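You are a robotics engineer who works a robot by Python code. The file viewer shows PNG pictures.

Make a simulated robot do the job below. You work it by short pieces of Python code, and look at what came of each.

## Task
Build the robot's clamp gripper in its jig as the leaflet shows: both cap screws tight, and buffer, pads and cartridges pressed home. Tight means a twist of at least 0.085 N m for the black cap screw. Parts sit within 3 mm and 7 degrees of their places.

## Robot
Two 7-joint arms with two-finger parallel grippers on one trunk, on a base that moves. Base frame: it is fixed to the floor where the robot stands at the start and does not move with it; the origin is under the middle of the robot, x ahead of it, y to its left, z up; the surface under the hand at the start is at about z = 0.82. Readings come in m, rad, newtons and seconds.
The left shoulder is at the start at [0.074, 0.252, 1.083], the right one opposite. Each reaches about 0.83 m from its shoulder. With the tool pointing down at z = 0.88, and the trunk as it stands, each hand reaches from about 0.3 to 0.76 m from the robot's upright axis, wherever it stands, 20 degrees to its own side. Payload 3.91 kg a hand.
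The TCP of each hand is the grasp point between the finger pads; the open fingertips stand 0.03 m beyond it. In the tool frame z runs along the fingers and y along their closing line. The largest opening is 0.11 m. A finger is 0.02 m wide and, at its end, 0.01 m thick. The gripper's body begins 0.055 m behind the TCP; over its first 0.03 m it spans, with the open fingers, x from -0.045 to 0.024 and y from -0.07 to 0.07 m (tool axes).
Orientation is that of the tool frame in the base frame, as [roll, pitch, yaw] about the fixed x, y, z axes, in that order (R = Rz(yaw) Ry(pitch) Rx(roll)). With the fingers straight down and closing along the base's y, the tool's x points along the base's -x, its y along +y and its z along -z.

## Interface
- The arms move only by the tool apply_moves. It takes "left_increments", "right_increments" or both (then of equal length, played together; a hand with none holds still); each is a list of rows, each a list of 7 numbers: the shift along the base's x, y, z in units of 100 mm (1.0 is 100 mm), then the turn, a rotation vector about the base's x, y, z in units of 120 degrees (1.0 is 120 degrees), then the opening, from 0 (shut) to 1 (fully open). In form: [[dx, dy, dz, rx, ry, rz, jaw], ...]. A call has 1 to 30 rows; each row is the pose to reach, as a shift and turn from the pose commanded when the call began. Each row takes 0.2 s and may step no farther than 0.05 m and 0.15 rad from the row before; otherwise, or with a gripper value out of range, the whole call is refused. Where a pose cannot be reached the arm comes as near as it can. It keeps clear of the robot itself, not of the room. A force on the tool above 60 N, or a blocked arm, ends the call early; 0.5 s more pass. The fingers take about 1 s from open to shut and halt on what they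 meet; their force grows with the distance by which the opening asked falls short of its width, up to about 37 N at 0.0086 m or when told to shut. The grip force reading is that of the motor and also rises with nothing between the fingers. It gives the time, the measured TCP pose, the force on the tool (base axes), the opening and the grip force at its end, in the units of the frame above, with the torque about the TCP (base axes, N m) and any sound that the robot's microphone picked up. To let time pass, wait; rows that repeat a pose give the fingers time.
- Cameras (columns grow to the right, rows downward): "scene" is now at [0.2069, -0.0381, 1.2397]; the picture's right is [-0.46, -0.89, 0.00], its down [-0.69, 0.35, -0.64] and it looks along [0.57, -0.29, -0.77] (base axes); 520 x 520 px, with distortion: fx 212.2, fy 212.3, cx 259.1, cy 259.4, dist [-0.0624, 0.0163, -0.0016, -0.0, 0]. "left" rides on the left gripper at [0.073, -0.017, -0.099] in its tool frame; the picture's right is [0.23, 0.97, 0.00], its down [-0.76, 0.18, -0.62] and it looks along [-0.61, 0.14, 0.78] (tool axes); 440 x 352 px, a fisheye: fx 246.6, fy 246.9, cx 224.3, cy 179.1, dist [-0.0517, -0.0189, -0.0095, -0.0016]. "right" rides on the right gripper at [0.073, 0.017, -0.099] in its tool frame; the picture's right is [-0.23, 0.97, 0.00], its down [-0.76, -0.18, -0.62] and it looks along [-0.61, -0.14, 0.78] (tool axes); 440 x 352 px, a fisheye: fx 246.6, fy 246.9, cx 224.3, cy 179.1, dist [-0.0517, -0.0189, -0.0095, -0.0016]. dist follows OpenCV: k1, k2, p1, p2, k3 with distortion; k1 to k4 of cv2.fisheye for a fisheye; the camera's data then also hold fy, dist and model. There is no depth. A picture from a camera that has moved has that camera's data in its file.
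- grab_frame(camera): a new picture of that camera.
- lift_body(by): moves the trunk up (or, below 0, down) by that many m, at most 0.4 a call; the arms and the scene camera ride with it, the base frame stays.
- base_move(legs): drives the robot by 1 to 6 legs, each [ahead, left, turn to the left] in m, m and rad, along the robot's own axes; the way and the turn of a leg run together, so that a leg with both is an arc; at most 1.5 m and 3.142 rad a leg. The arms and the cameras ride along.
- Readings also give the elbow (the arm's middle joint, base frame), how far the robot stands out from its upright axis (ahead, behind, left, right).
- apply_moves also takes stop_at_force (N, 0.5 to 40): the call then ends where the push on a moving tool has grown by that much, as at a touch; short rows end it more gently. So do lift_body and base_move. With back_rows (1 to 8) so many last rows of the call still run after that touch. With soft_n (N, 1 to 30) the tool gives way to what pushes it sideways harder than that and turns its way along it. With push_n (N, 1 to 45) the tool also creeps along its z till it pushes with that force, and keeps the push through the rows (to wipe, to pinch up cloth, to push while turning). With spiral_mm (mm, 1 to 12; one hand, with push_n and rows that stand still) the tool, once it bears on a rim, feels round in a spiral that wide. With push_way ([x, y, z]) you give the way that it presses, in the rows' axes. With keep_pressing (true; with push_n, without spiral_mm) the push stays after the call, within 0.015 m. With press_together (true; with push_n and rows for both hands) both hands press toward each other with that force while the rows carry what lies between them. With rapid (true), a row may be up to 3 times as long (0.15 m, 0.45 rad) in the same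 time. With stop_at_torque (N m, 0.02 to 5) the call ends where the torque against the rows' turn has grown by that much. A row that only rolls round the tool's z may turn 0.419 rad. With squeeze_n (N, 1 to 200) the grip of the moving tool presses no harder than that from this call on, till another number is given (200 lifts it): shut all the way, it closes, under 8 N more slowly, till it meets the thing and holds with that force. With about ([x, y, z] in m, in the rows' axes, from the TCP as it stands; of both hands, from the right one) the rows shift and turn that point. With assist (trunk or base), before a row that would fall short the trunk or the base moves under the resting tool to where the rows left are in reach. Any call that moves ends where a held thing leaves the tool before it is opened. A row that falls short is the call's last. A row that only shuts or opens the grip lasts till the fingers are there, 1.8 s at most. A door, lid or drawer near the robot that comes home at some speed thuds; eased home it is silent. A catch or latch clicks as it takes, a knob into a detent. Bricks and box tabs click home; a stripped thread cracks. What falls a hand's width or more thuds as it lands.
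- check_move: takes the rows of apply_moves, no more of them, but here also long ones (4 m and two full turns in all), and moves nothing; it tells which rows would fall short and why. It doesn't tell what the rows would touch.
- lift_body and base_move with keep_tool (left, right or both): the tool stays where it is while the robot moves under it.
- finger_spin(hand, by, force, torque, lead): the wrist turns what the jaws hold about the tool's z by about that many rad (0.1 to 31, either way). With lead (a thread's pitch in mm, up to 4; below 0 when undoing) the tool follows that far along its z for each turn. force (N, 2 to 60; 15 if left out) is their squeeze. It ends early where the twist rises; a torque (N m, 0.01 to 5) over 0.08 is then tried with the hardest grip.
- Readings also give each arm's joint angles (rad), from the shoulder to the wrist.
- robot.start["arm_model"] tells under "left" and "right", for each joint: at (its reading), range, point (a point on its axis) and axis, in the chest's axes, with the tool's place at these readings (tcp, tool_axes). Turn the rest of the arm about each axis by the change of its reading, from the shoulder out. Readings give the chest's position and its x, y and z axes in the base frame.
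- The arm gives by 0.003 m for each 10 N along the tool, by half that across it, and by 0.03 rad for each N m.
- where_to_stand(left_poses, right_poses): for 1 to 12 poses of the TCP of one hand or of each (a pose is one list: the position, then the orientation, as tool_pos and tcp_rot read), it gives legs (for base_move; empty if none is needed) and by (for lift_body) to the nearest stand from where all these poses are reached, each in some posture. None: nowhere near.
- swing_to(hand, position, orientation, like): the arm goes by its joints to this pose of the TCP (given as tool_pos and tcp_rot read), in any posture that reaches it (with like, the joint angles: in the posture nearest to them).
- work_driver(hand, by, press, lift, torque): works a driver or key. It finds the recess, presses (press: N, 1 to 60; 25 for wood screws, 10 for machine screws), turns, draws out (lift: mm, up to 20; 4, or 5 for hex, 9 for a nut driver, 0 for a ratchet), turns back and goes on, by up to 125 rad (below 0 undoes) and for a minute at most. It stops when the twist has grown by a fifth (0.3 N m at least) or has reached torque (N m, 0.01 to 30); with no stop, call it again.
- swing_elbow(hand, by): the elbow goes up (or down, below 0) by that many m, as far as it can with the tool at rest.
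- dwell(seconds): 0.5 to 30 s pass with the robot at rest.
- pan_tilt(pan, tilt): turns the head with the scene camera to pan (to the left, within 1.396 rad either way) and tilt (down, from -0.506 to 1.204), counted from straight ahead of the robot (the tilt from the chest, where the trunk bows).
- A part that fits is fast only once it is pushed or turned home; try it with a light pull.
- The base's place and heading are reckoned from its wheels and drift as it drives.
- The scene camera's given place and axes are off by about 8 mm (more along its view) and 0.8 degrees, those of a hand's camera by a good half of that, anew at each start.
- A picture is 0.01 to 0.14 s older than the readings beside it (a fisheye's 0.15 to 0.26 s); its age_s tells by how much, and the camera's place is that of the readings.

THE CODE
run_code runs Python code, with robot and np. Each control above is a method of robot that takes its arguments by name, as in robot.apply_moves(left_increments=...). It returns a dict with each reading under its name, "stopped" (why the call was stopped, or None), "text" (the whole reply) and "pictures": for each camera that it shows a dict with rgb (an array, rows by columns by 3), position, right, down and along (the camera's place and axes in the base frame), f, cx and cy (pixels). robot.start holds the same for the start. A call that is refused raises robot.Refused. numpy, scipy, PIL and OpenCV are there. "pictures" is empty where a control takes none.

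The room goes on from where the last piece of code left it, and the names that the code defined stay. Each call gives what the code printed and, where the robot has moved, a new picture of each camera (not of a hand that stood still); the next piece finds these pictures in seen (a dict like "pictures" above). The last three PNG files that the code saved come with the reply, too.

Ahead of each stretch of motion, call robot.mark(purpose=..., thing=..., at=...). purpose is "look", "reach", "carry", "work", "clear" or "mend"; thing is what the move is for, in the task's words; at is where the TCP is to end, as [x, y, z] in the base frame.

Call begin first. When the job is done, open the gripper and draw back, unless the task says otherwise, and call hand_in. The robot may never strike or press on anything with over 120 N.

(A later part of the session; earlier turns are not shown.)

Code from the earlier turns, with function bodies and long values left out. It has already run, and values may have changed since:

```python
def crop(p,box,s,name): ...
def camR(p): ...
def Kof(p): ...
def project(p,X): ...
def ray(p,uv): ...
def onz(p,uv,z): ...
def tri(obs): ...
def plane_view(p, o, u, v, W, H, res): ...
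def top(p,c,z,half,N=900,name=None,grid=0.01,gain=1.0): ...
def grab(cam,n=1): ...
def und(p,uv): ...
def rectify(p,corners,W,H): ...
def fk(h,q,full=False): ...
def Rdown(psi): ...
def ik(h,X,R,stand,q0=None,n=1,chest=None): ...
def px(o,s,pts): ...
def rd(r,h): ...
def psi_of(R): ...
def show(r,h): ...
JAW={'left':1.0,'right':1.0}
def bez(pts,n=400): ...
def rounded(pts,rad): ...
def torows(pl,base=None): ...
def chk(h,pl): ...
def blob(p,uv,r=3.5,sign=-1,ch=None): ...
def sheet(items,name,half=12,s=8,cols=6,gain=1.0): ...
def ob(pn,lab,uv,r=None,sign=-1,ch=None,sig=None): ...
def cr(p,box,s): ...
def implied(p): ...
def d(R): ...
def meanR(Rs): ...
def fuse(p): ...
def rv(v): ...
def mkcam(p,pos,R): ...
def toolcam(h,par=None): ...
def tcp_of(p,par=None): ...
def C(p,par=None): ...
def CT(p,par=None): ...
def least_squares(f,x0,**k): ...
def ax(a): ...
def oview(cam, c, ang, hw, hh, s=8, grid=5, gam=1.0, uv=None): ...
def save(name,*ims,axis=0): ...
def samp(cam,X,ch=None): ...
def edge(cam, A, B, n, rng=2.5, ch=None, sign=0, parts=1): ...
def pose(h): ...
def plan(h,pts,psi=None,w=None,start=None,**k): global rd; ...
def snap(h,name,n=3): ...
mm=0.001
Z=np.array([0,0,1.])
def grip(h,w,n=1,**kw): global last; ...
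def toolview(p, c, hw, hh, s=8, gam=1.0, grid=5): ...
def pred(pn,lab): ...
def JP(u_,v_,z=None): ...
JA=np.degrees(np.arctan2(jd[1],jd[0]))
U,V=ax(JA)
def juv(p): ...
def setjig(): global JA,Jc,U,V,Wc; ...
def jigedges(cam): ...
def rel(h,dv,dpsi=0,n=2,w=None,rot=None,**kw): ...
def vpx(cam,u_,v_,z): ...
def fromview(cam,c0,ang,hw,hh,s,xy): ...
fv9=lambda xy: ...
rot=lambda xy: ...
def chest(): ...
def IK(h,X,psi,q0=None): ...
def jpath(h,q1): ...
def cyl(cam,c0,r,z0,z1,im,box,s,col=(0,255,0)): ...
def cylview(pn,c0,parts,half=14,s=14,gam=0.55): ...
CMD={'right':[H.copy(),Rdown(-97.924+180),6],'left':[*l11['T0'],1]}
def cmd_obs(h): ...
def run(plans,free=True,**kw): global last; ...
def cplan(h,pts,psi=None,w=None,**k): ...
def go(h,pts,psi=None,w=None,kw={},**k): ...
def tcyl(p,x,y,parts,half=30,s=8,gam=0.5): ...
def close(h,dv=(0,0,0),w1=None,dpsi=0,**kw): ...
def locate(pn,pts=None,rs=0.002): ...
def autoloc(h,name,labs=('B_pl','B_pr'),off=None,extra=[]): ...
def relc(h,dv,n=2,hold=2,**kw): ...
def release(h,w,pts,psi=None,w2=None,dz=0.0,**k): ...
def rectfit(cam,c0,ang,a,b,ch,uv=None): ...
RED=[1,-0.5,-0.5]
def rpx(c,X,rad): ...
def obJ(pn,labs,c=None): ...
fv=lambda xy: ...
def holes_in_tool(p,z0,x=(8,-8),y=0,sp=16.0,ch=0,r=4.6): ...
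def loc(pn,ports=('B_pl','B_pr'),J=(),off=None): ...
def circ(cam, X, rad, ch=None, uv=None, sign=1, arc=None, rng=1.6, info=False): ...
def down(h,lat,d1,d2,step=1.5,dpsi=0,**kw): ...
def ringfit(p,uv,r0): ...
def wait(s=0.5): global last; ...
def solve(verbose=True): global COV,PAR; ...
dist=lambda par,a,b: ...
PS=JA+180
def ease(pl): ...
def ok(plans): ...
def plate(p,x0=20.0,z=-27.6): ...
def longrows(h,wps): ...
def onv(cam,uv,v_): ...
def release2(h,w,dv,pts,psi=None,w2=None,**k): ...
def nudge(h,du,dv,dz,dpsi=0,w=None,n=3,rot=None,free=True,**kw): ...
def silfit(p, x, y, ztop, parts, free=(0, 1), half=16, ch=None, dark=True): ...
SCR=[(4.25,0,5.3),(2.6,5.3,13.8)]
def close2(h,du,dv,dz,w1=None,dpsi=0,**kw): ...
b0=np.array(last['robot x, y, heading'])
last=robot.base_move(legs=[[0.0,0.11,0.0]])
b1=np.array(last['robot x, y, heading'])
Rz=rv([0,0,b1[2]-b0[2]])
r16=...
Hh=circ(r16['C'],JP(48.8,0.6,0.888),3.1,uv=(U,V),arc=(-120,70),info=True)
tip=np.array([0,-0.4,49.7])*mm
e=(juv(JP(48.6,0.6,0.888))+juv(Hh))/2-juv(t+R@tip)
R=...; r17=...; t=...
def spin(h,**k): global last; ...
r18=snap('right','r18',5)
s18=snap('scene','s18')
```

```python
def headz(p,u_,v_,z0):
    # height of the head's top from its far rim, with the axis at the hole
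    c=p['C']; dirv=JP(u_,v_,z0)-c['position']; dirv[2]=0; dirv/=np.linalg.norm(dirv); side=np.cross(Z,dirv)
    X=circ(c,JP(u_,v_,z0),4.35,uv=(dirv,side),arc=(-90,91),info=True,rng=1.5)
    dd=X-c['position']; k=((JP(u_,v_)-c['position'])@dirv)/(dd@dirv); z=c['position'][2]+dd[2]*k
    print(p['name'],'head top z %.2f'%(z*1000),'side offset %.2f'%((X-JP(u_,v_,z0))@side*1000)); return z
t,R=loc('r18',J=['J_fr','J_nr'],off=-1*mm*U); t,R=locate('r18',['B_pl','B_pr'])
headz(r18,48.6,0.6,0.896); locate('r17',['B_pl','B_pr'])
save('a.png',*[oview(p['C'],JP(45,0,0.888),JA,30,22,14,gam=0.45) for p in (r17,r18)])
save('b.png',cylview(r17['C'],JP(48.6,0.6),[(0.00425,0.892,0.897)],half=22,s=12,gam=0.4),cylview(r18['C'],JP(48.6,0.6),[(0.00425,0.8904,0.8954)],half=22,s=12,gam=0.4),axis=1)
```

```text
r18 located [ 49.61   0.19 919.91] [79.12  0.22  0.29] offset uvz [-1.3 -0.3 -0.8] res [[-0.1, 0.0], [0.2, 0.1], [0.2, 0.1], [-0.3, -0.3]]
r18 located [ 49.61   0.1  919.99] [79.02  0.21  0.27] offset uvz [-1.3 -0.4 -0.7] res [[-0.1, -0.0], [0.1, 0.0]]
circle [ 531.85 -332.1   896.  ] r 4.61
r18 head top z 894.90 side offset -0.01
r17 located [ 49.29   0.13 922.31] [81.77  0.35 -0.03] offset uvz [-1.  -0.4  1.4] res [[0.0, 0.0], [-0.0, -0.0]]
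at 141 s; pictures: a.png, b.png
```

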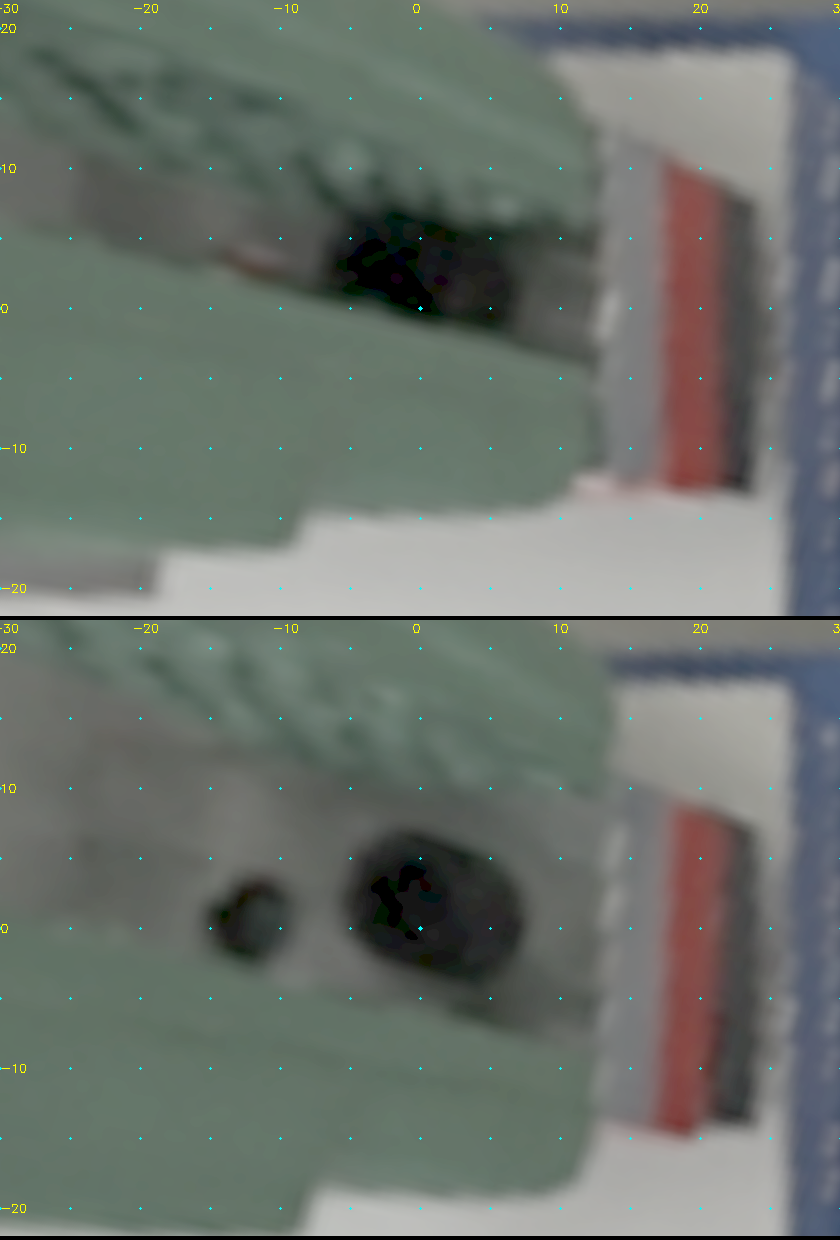

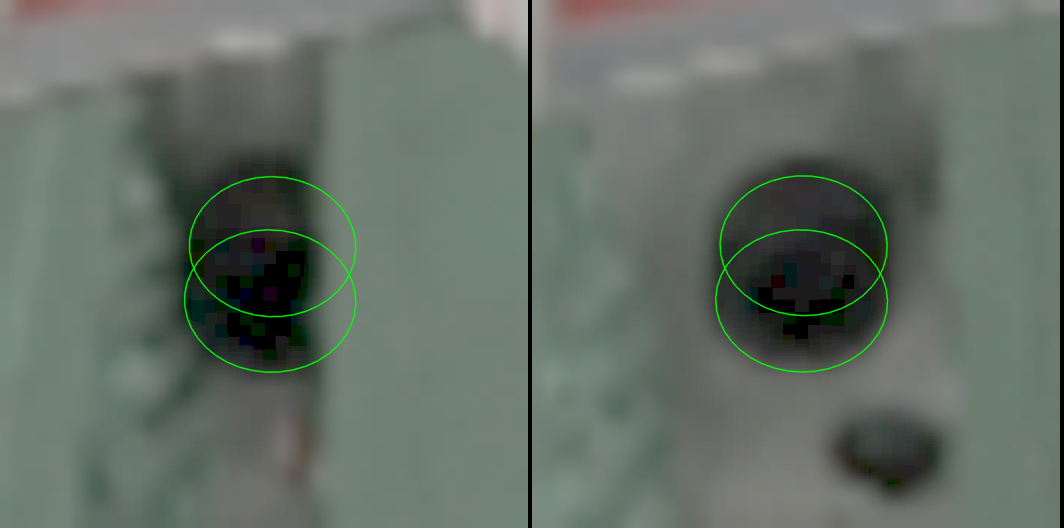

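```python
nudge('right',-0.8,0.3,1.3,n=2)
spin('right',by=24,force=15,torque=0.13,lead=0.8); wait()
r19=snap('right','r19',5); s19=snap('scene','s19')
crop(r19,(120,50,320,230),5,'a.png'); crop(s19,(210,250,330,355),8,'b.png')
```

```text
right t 141.9 pos [ 0.5324 -0.3311  0.9203] psi 78.93 tilt [0.28 0.35] F [-0.7, 0.1, 0.6] T [0.01, 0.0, 0.02] w 0.0171 ff 0.2 q [ 1.92  0.22 -1.27  1.74  1.42 -1.85 -0.05] stopped: None
   > right joints allow a turn about the tool's z of: [2.967, -2.967]
    right at [ 48.77   0.25 920.52] [78.97  0.23  0.32] err [-0.7 -0.3 -0.7]
right t 194.8 pos [ 0.5309 -0.3327  0.9199] psi 77.73 tilt [0.05 0.05] F [0.3, 0.2, 0.2] T [0.02, -0.02, 0.01] w 0.0166 ff 0.0 q [ 1.8   0.18 -1.13  1.74  1.31 -1.98 -0.06] stopped: the twist at the wrist rose to the torque asked for
   > left_mean force: [0.02, 0.01, -0.04]
   > right_mean force: [0.36, 0.23, -0.06]
   > fingers rolled: 11.537
   > strokes: 11
   > stopped: the twist at the wrist rose to the torque asked for
    right at [ 50.77  -0.33 920.4 ] [77.7   0.03  0.02] err [0. 0. 0.]
mean F [0.11, -0.1, 0.28] [0.29, -0.03, 0.03]
r19 fused [ 0.5309 -0.3334  0.9204] [77.72  0.03  0.03] fk [ 0.5301 -0.3331  0.9207] [77.74  0.09  0.04]
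at 195 s; pictures: scene, a.png, b.png
```

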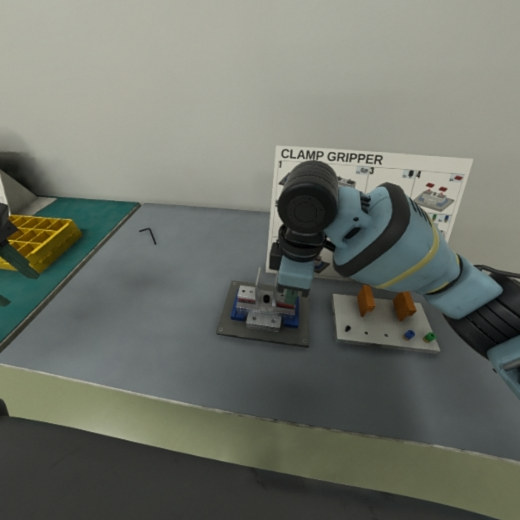

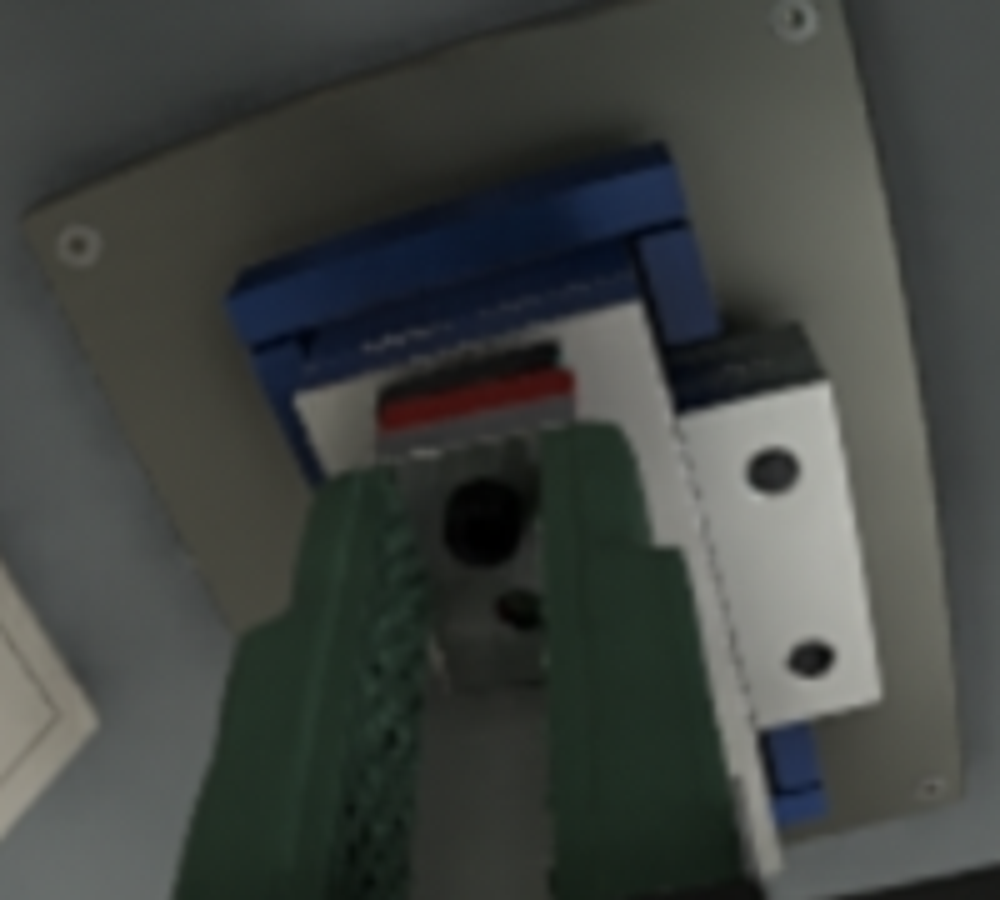

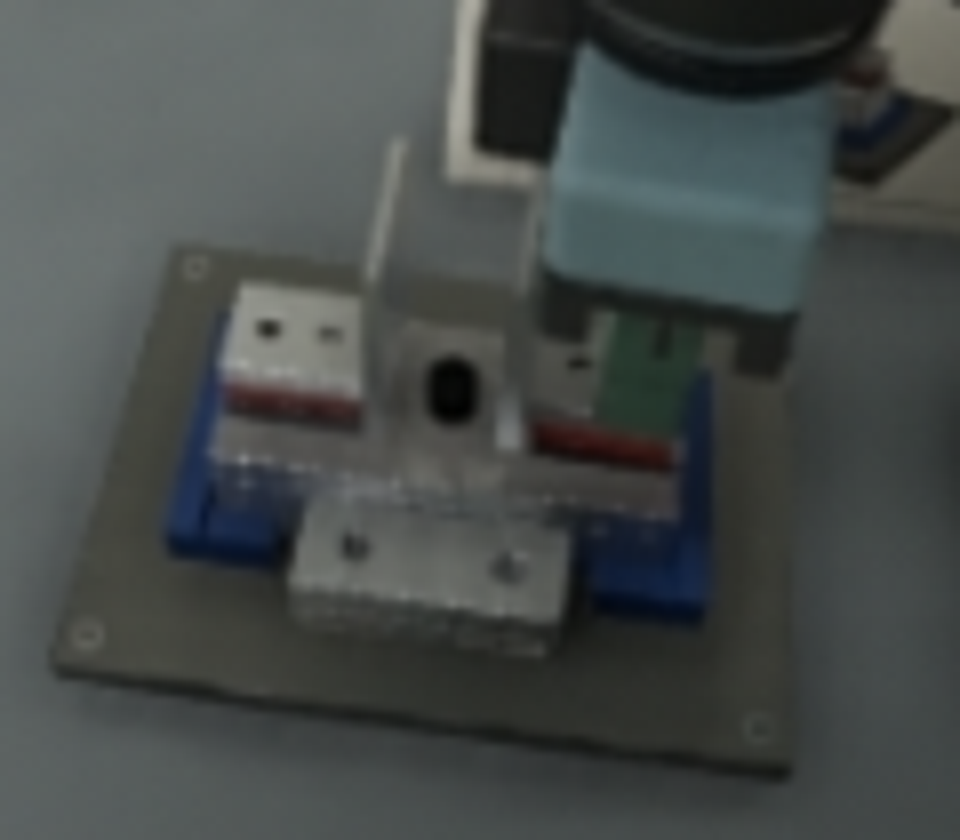

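```python
t,R=loc('r19',J=['J_fr','J_nr'],off=-1*mm*U); t,R=locate('r19',['B_pl','B_pr'],rs=0.006)
headz(r19,48.6,0.6,0.8935)
save('b.png',cylview(r18['C'],JP(48.6,0.6),[(0.00425,0.888,0.893)],half=22,s=12,gam=0.4),cylview(r19['C'],JP(48.6,0.6),[(0.00425,0.888,0.893)],half=22,s=12,gam=0.4),axis=1)
print(juv(circ(r19['C'],JP(32.6,0.6,0.888),3.1,info=True)))
print(last['text'])
```

```text
r19 located [ 49.79   0.04 919.84] [77.76  0.02  0.01] offset uvz [-0.9  0.4 -0.6] res [[0.0, -0.1], [-0.2, 0.2], [0.1, 0.2], [0.2, -0.3]]
r19 located [ 49.3    0.16 919.33] [77.87  0.04 -0.01] offset uvz [-1.4  0.5 -1.1] res [[0.1, -0.1], [-0.1, 0.1]]
circle [ 531.98 -331.71  893.5 ] r 4.53
r19 head top z 892.99 side offset 0.03
circle [ 534.31 -316.46  888.  ] r 2.96
[ 33.48   0.64 888.  ]
time: 195.3
left_tool_pos: [0.4848, 0.1313, 1.0001]
left_tcp_rot: [-3.141, -0.001, -1.71]
left_contact_force: [0.1, -0.3, 0.1]
left_mean force: [0.11, -0.1, 0.28]
left_wrist_torque: [-0.01, 0.01, -0.04]
left_gripper_width: 0.0446
left_finger_force: 0.0
left_joint angles: [2.253, 1.587, -1.351, 2.155, -1.365, 1.871, -0.977]
left_elbow: [0.2486, 0.3048, 1.0939]
right_tool_pos: [0.5309, -0.3326, 0.9199]
right_tcp_rot: [-3.141, 0.001, -1.785]
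right_contact_force: [0.1, -0.5, -0.1]
right_mean force: [0.29, -0.03, 0.03]
right_wrist_torque: [0.02, 0.01, -0.01]
right_gripper_width: 0.0166
right_finger_force: 0.1
right_joint angles: [1.801, 0.182, -1.129, 1.74, 1.309, -1.984, -0.058]
right_elbow: [0.4274, -0.6001, 0.9952]
trunk travel left (down, up): [-0.346, 0.168]
robot x, y, heading: [0.0735, -0.2581, -0.132]
stands out: [0.519, 0.307, 0.652, 0.349]
chest position: [0.1297, -0.2711, 1.0936]
chest axes: [[0.8496, -0.1153, -0.5146], [0.1345, 0.9909, 0.0], [0.5099, -0.0692, 0.8574]]
head pan, tilt: [0.148, 0.799]
at 195 s; pictures: b.png
```

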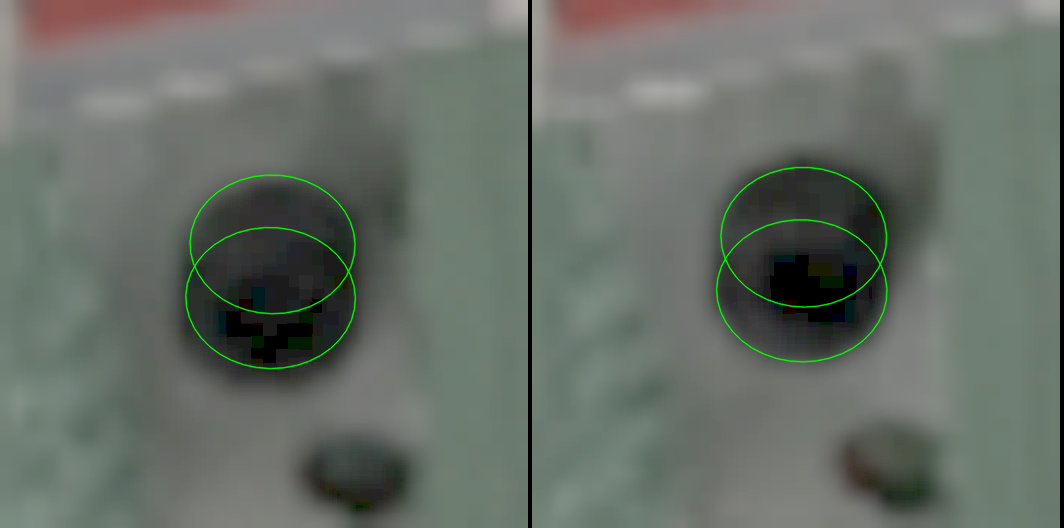

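```python
def tq(h,n=3):
    global last
    T=[last[h+'_wrist_torque']]
    for i in range(n):
        last=robot.dwell(seconds=0.5); T.append(last[h+'_wrist_torque'])
    print('torque z',[x[2] for x in T],'mean',np.mean(T,0).round(3),'F',last[h+'_mean force'])
close('right',squeeze_n=200)
rel('right',[0,0,0],-12,n=6,free=False,stop_at_torque=0.16)
tq('right')
```

```text
right t 195.9 pos [ 0.5309 -0.3326  0.9199] psi 77.73 tilt [0.05 0.05] F [0.2, 0.2, -0.3] T [0.01, 0.0, 0.01] w 0.0088 ff 36.6 q [ 1.8   0.18 -1.13  1.74  1.31 -1.98 -0.06] stopped: None
   > left_mean force: [-0.13, -0.13, 0.02]
   > right_mean force: [0.1, -0.1, -0.18]
   > right joints allow a turn about the tool's z of: [2.967, -2.967]
    right at [ 50.67  -0.36 920.4 ] [77.72  0.03  0.02]
right t 198.4 pos [ 0.5309 -0.3324  0.9199] psi 65.81 tilt [ 0.21 -0.03] F [0.4, 2.0, 0.2] T [0.07, 0.01, 0.12] w 0.0085 ff 37.6 q [ 1.92  0.23 -1.28  1.74  1.43 -1.84  0.18] stopped: None
   > right joints allow a turn about the tool's z of: [2.793, -3.142]
    right at [ 50.33  -0.71 919.84] [65.78  0.22 -0.02]
torque z [0.12, 0.08, 0.04, 0.05] mean [ 0.065 -0.01   0.073] F [0.4, 3.05, 0.16]
at 200 s; pictures: scene, right
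```

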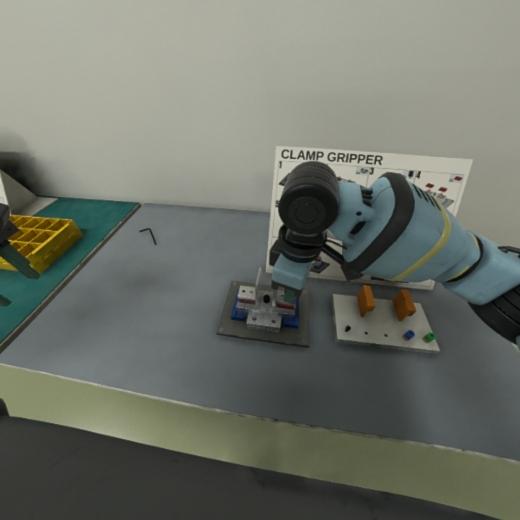

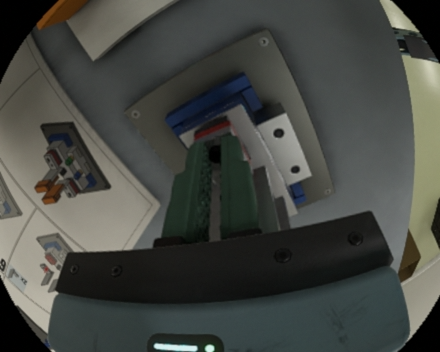

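```python
rel('right',[0,0,0],-25,n=8,free=False,stop_at_torque=0.14)
```

```text
right t 201.7 pos [ 0.5307 -0.333   0.9192] psi 40.83 tilt [0.23 0.08] F [0.0, -0.3, 0.0] T [-0.02, 0.02, 0.08] w 0.0083 ff 36.9 q [ 2.01  0.25 -1.38  1.74  1.5  -1.75  0.62] stopped: None
   > right joints allow a turn about the tool's z of: [2.269, -3.491]
    right at [ 50.96  -0.58 919.96] [40.88  0.19  0.08]
at 202 s; pictures: scene, right
```

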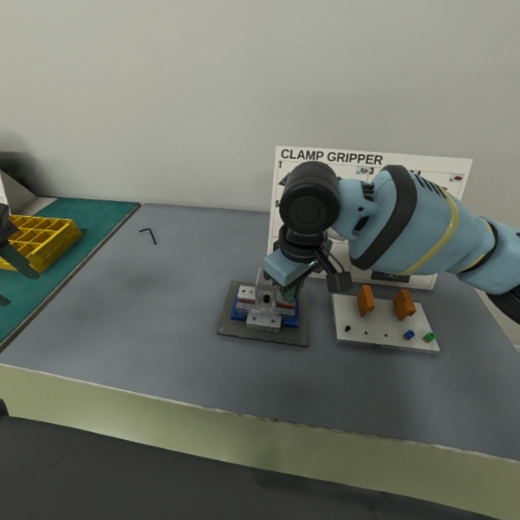

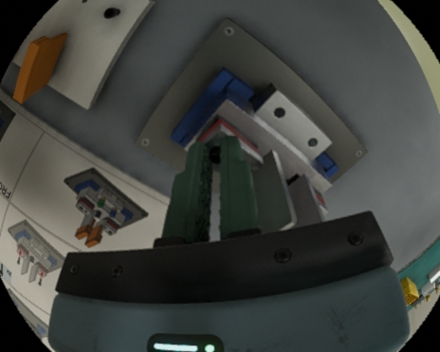

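```python
OFF=1.2*mm*U
def JR(u_,v_,z): return JP(u_,v_,z)+OFF
p0=CMD['right'][0].copy(); PS2=40.5
robot.mark(purpose='reach',thing='black cap screw',at=JR(169.8,-29.6,0.874).tolist())
pl=ease(release2('right',0.018,[0,0,0],[[p0[0],p0[1],0.955],JR(169.8,-29.6,0.935),JR(169.8,-29.6,0.885)],PS2,0.019,v=0.024,rad=0.03))
if ok({'right':pl}):
    run({'right':pl}); wait(); r20=snap('right','r20',6); s20=snap('scene','s20'); print(last['right_elbow'])
    t,R=r20['T0']; x0=R.T@(JR(169.8,-29.6,0.8474)-t)*1000; print(x0)
    v=silfit(r20,*x0,SCR)
    print(juv(circ(C('r20'),JR(249.8,-29.5,0.8336),3.2,info=True)),juv(circ(C('r20'),JR(209.8,-29.5,0.8336),2.9,info=True)))
    save('a.png',tcyl(r20,v[0],v[1],[(a,v[2]+b,v[2]+c_) for a,b,c_ in SCR],half=30,s=12))
    crop(s20,(210,250,330,355),8,'b.png')
```

```text
12 every row is in reach
right t 204.7 pos [ 0.4854 -0.4477  0.8837] psi 40.31 tilt [0.11 0.14] F [0.2, -0.9, -0.3] T [0.03, 0.01, 0.02] w 0.0181 ff 0.1 q [ 1.98  0.64 -1.44  2.07  1.5  -1.66  0.58] stopped: None
   > right joints allow a turn about the tool's z of: [2.443, -3.491]
    right at [171.04 -29.27 884.22] [40.39  0.16  0.14] err [ 0.   0.2 -0.4]
mean F [0.21, -0.27, -0.09] [0.3, -0.19, 0.07]
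r20 fused [ 0.4857 -0.4485  0.8842] [40.39  0.16  0.14] fk [ 0.485  -0.449   0.8841] [40.31  0.14  0.1 ]
[0.3703, -0.7343, 1.0462]
[ 0.4261  0.3102 36.8099]
r20 fit [ 0.36 -0.81 36.81] rms 8.6
circle [ 474.96 -528.05  833.6 ] r 3.27
circle [ 480.49 -488.61  833.6 ] r 3.22
[251.25 -28.79 833.6 ] [211.43 -28.78 833.6 ]
at 205 s; pictures: scene, right, a.png, b.png
```

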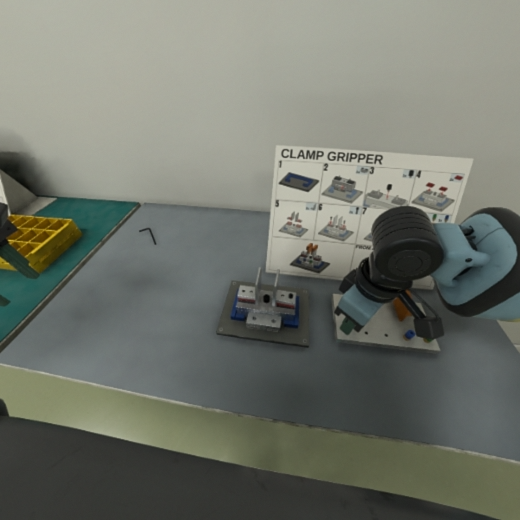

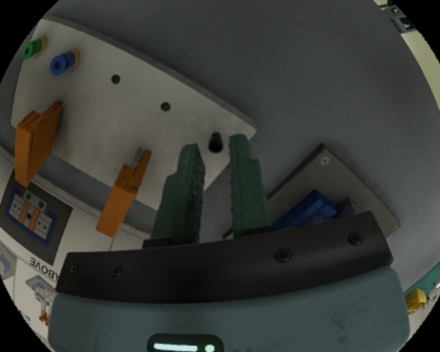

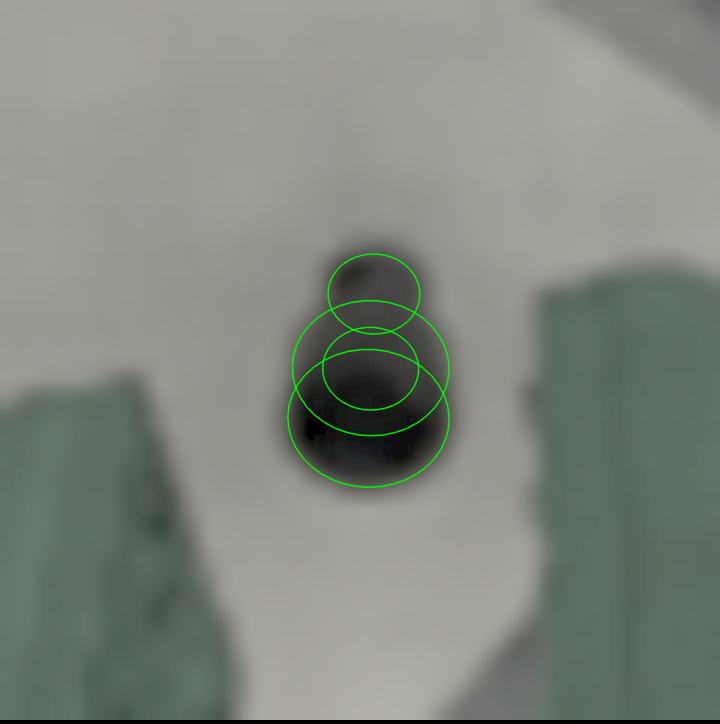

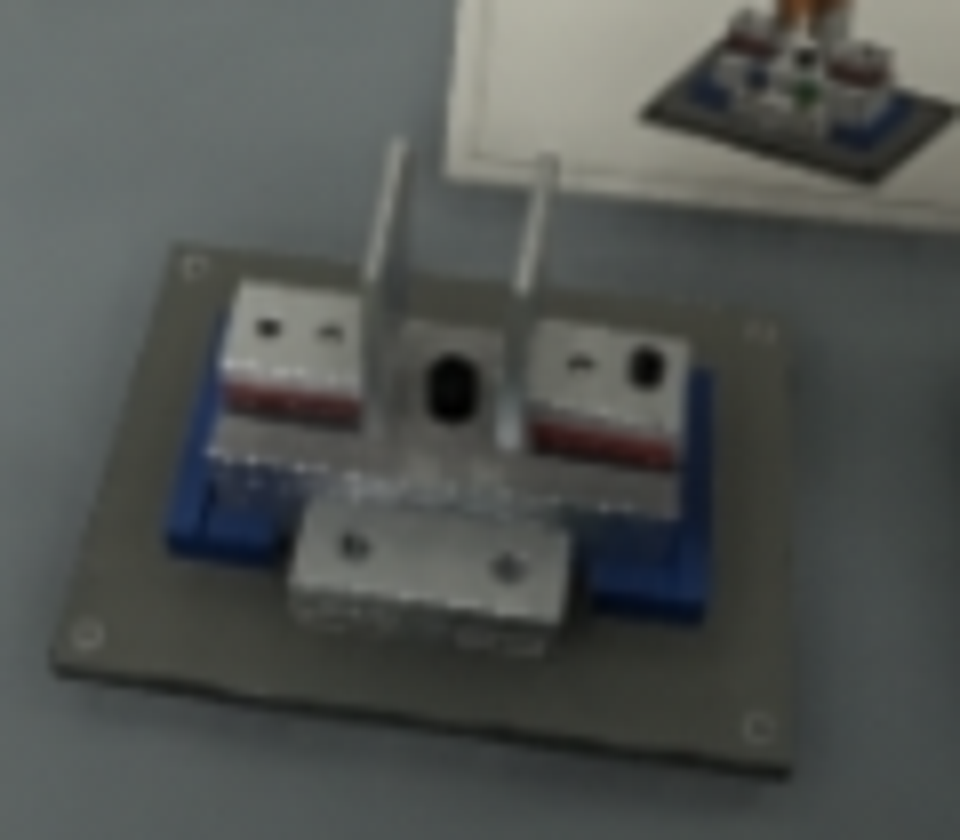

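```python
def t2j(R,x): w=R@np.array(x,float); return w@U,w@V,w[2]
nudge('right',*t2j(R,[0.3,-0.4,10.8]),n=4)
close('right')
r21=snap('right','r21',4)
if 0.005<last['right_gripper_width']<0.010:
    robot.mark(purpose='carry',thing='black cap screw',at=JR(-47.5,0.6,0.923).tolist())
    p0=CMD['right'][0].copy()
    pl=ease(cplan('right',[[p0[0],p0[1],0.95],JR(70,-15,1.012),JR(-47.5,0.6,1.012),JR(-47.5,0.6,0.947)],PS2,v=0.025,rad=0.025))
    if ok({'right':pl}):
        run({'right':pl}); wait(); r22=snap('right','r22',6); s22=snap('scene','s22')
        save('a.png',*[tcyl(p,0,-0.4,[(4.25,26,31),(2.5,31,50)],half=30,s=9) for p in (r21,r22)],axis=1)
        crop(r22,(100,0,340,240),4,'b.png')
```

```text
right t 206.3 pos [ 0.486  -0.4475  0.8746] psi 40.31 tilt [0.11 0.14] F [-0.1, 0.0, 0.2] T [0.01, 0.0, 0.01] w 0.0181 ff 0.0 q [ 1.96  0.64 -1.45  2.07  1.47 -1.65  0.58] stopped: None
   > right joints allow a turn about the tool's z of: [2.443, -3.491]
    right at [170.24 -29.13 874.37] [40.41  0.13  0.12] err [-0.8  0.1  0.4]
right t 206.9 pos [ 0.4843 -0.4483  0.8745] psi 40.31 tilt [0.11 0.14] F [0.2, -0.3, 0.3] T [-0.02, 0.02, -0.03] w 0.0087 ff 36.9 q [ 1.96  0.64 -1.45  2.08  1.47 -1.65  0.58] stopped: None
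   > left_mean force: [-0.13, -0.05, -0.13]
   > right_mean force: [-0.3, -0.3, 0.14]
   > right joints allow a turn about the tool's z of: [2.443, -3.491]
    right at [171.59 -30.85 874.39] [40.38  0.13  0.16]
r21 fused [ 0.484  -0.4489  0.8744] [40.38  0.13  0.16] fk [ 0.4843 -0.4484  0.8744] [40.38  0.23  0.08]
18 every row is in reach
right t 211.0 pos [ 0.5448 -0.2381  0.9466] psi 40.31 tilt [0.15 0.  ] F [-0.2, 0.3, 0.0] T [-0.01, 0.05, 0.0] w 0.0087 ff 37.2 q [ 2.18 -0.02 -1.49  1.45  1.63 -1.65  0.64] stopped: None
   > right joints allow a turn about the tool's z of: [2.618, -3.491]
    right at [-45.68   0.23 946.14] [40.37  0.1   0.02] err [ 0.5 -0.3 -0.6]
mean F [-0.05, -0.12, 0.39] [0.16, 0.11, -0.58]
r22 fused [ 0.5451 -0.2378  0.9466] [40.37  0.09  0.02] fk [ 0.5444 -0.2379  0.9467] [40.45  0.15 -0.01]
at 211 s; pictures: scene, right, a.png, b.png
```

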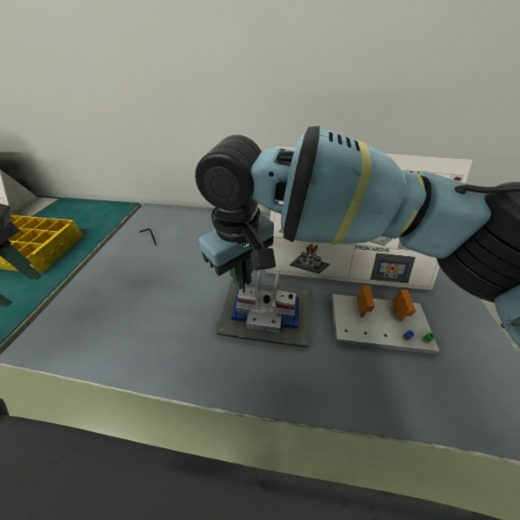

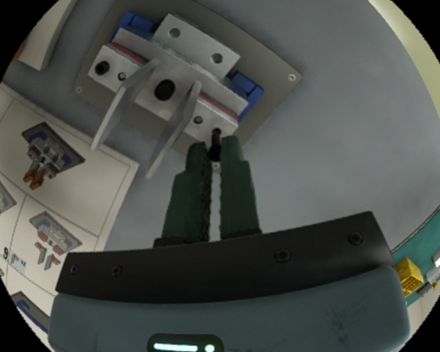

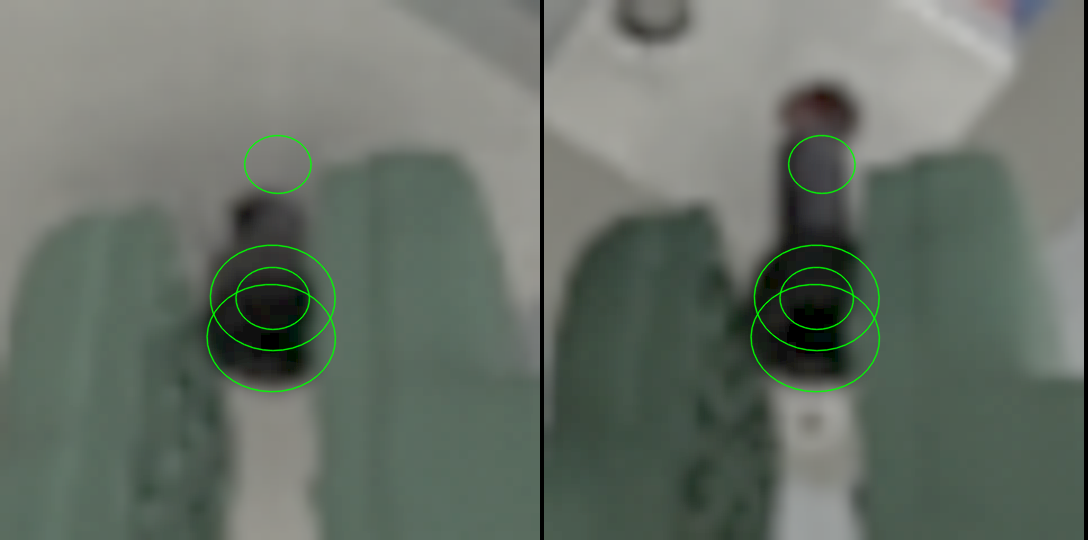

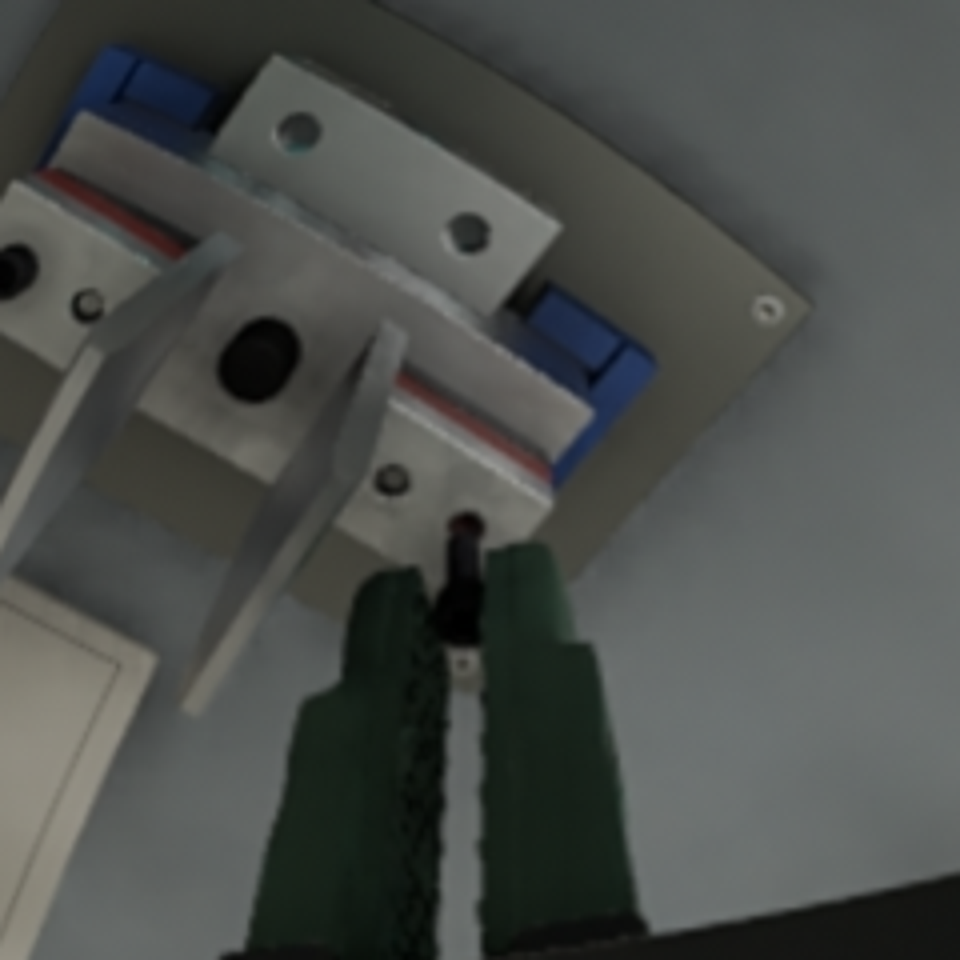

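```python
t,R=loc('r22',J=['J_nl'],off=-OFF)
Hh=circ(r22['C'],JP(-47.5,0.55,0.888),3.1,uv=(R[:,0]*[1,1,0],-R[:,1]*[1,1,0]),arc=(-115,75),info=True); print(juv(Hh))
tip=np.array([0.2,-0.8,51.8])*mm; e=(juv(JP(-47.5,0.55,0.888))+juv(Hh))/2-juv(t+R@tip); print(e)
if np.abs(e[:2]).max()<2.5:
    down('right',e[:2],3.5,-e[2]+19,step=1.5,stop_at_force=4); wait()
    r23=snap('right','r23',5); t,R=loc('r23',J=['J_nl'],off=-OFF); print(juv(t+R@tip))
    save('a.png',tcyl(r23,0,-0.4,[(4.25,27,32)],half=40,s=11))
```

```text
r22 located [-46.58  -0.25 947.96] [40.39  0.08  0.02] offset uvz [-0.7 -0.7  1.3] res [[0.1, -0.1], [-0.1, 0.1], [-0.0, 0.0]]
circle [ 546.16 -237.11  888.  ] r 3.32
[-46.75   1.36 888.  ]
[-1.205  0.665 -8.16 ]
right t 215.6 pos [ 0.5465 -0.2364  0.9249] psi 40.31 tilt [0.07 0.1 ] F [0.1, -0.2, 0.5] T [0.03, 0.04, 0.02] w 0.0085 ff 37.1 q [ 2.14 -0.03 -1.52  1.45  1.59 -1.63  0.64] stopped: stopped in row 18 (right hand): the force on the tool changed by as much as was asked; the commanded pose now lies on the row's line, as far along as the tool got
   > right joints allow a turn about the tool's z of: [2.443, -3.491]
   > stopped in row 18 (right hand): the force on the tool changed by as much as was asked; the commanded pose now lies on the row's line, as far along as the tool got
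    right at [-47.24   1.05 924.28] [40.36  0.04  0.1 ] err [0. 0. 0.]
mean F [0.28, -0.06, 0.12] [-0.34, 0.16, 0.37]
r23 fused [ 0.5459 -0.2366  0.9243] [40.36  0.03  0.1 ] fk [ 0.5453 -0.2367  0.9235] [40.53  0.08 -0.03]
r23 located [-47.71   0.59 926.41] [40.29  0.03  0.07] offset uvz [-0.5 -0.5  2.1] res [[-0.0, 0.7], [0.1, -0.6], [-0.1, -0.3]]
[-47.09   1.07 874.61]
at 216 s; pictures: scene, right, a.png
```

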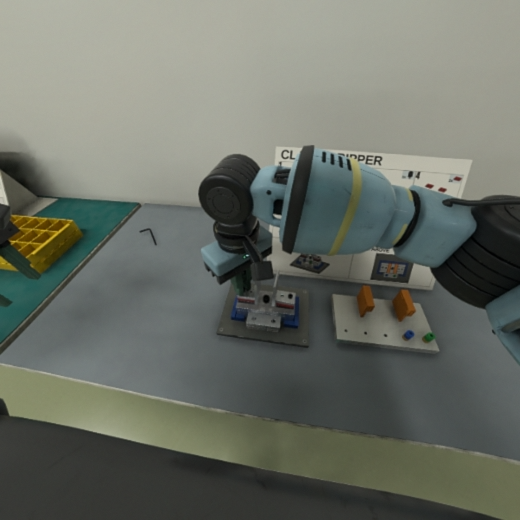

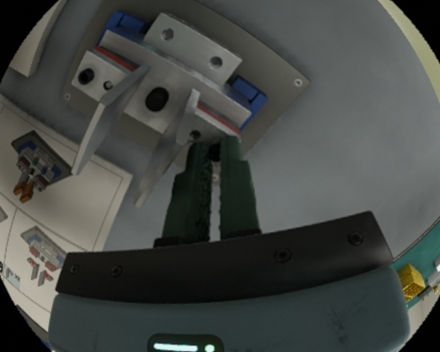

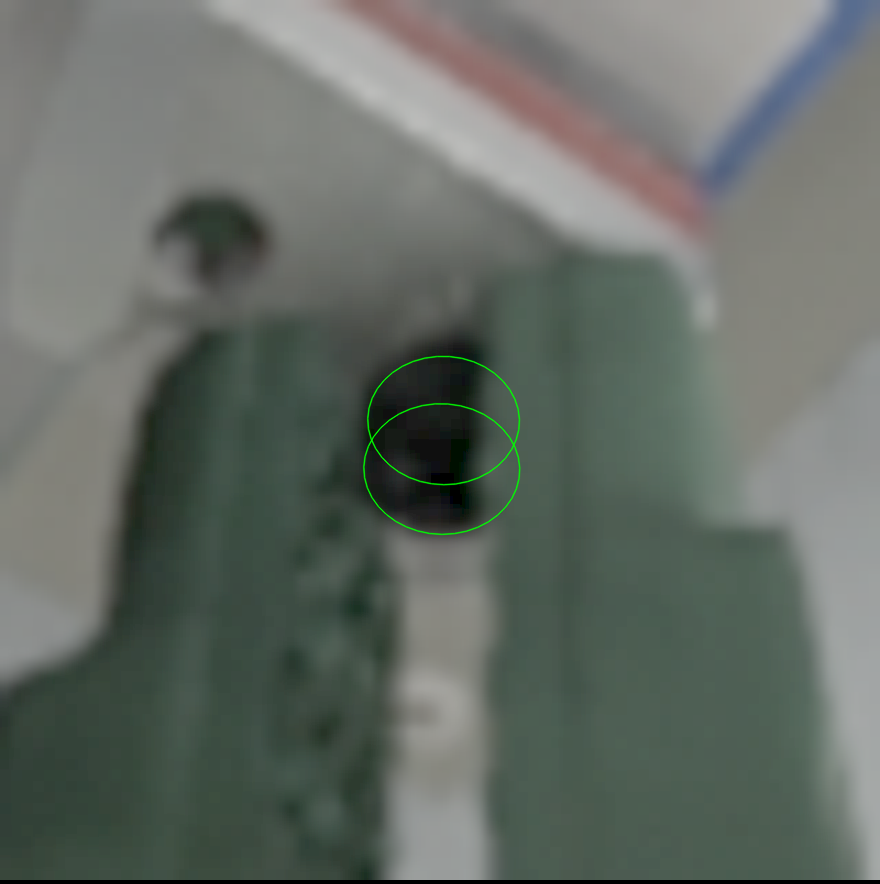

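```python
robot.mark(purpose='work',thing='black cap screw',at=JR(-47.5,0.6,0.920).tolist())
nudge('right',0.1,-0.1,-1.1,n=2,free=False)
spin('right',by=30,force=15,torque=0.13,lead=0.8); wait()
r24=snap('right','r24',5); s24=snap('scene','s24'); print(last['right_elbow'])
crop(r24,(60,10,320,230),4,'a.png'); crop(s24,(210,250,330,355),8,'b.png')
```

```text
right t 216.5 pos [ 0.5465 -0.2364  0.9249] psi 40.31 tilt [0.07 0.1 ] F [0.1, 0.7, 1.7] T [-0.02, 0.02, -0.01] w 0.0085 ff 37.7 q [ 2.14 -0.03 -1.52  1.45  1.59 -1.63  0.64] stopped: None
   > right joints allow a turn about the tool's z of: [2.443, -3.491]
    right at [-47.22   1.02 924.29] [40.35  0.05  0.09]
right t 272.7 pos [ 0.5454 -0.2366  0.9202] psi -80.71 tilt [-0.5   0.38] F [-0.3, -1.0, 0.4] T [-0.02, -0.03, 0.01] w 0.0165 ff 0.0 q [ 1.77 -0.12 -1.09  1.45  1.14 -2.01  2.66] stopped: None
   > left_mean force: [-0.04, 0.07, -0.53]
   > right_mean force: [-0.3, 0.36, 0.01]
   > fingers rolled: 25.133
   > strokes: 11
    right at [-46.76   1.21 919.85] [-80.7   -0.52   0.4 ] err [0. 0. 0.]
mean F [-0.06, 0.01, -0.02] [-0.14, -0.12, 0.14]
r24 fused [ 0.5462 -0.2369  0.9199] [-80.69  -0.52   0.42] fk [ 0.545  -0.2367  0.9205] [-80.69  -0.39   0.37]
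[0.4329, -0.4982, 0.9874]
at 273 s; pictures: scene, right, a.png, b.png
```

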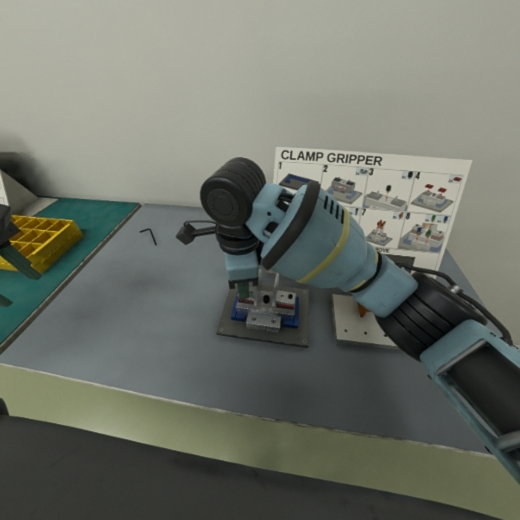

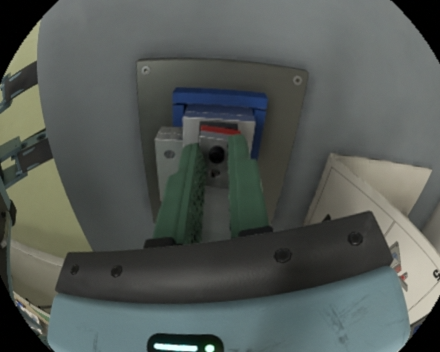

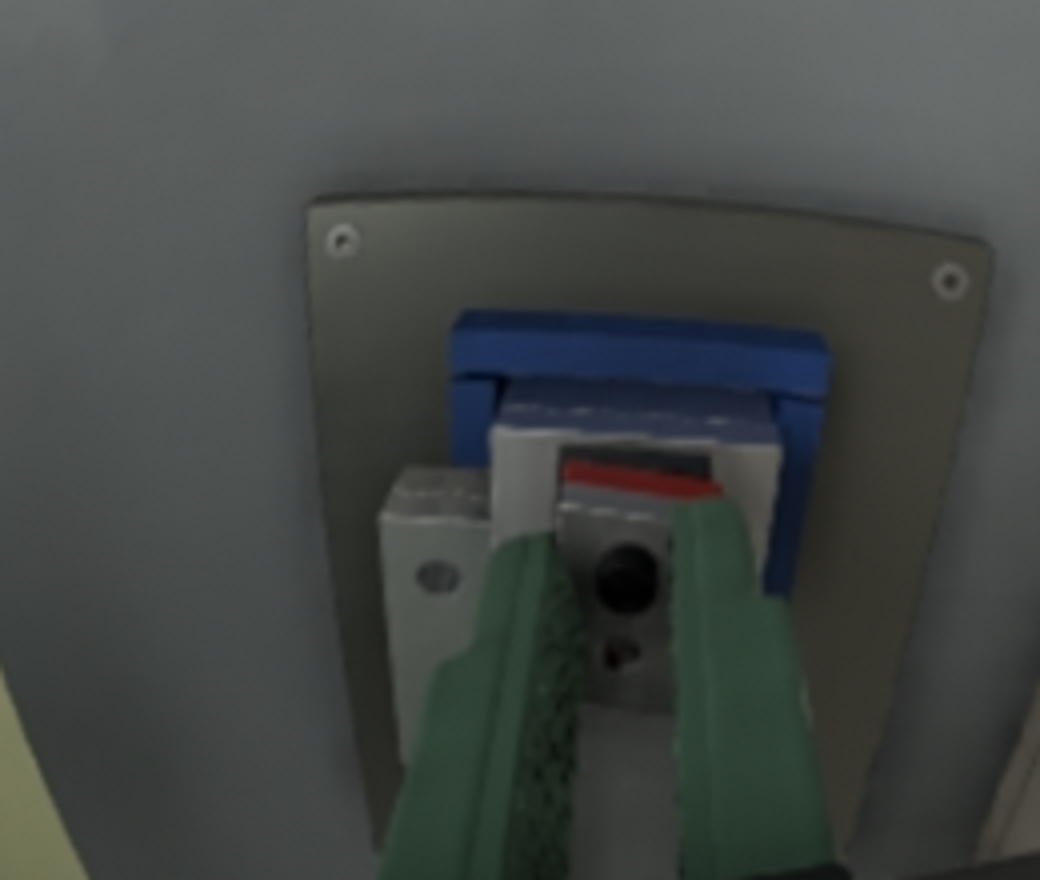

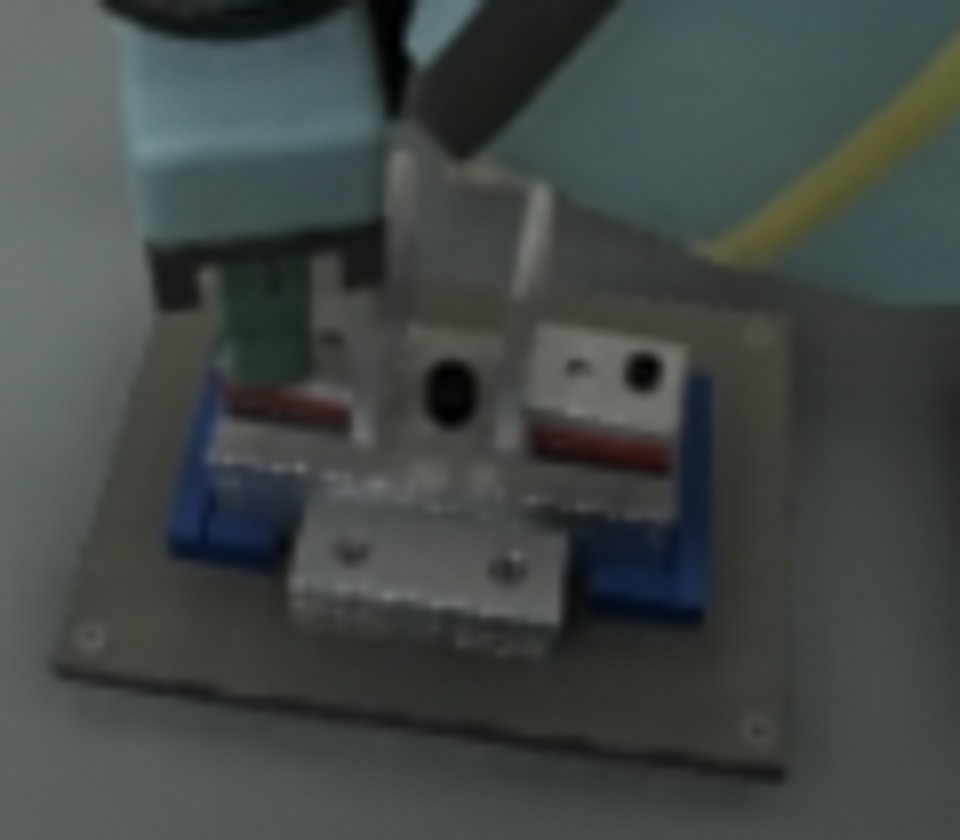

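```python
t,R=loc('r24',ports=['B_pl'],J=['J_nl','J_fl'],off=-OFF)
headz(r24,-47.5,0.55,0.8935)
print(juv(circ(r24['C'],JP(-31.5,0.55,0.888),3.1,info=True)))
c=r24['C']
save('a.png',oview(c,JP(-45,0,0.888),JA,35,25,14,gam=0.5))
save('b.png',cylview(c,JP(-47.5,0.55),[(0.00425,0.888,0.893)],half=22,s=12,gam=0.4))
print('spacer end',edge(c,JP(-57.5,-11,0.872),JP(-57.5,12,0.872),U,ch=RED,parts=4),'body end',edge(c,JP(-59.5,-22,0.8635),JP(-59.5,22,0.8635),U,parts=4,rng=1.5))
```

```text
r24 located [-48.69   1.03 920.49] [-80.53  -0.59   0.41] offset uvz [-1.8 -0.3  0.6] res [[0.0, 0.4], [0.3, 0.0], [-0.2, -0.6]]
circle [ 545.76 -236.37  893.5 ] r 4.48
r24 head top z 893.62 side offset 0.32
circle [ 543.49 -251.93  888.  ] r 2.91
[-31.7    0.78 888.  ]
spacer end [-0.36  0.06  0.46  0.9 ] body end [-0.28 -0.36 -0.27 -0.21]
at 273 s; pictures: a.png, b.png
```

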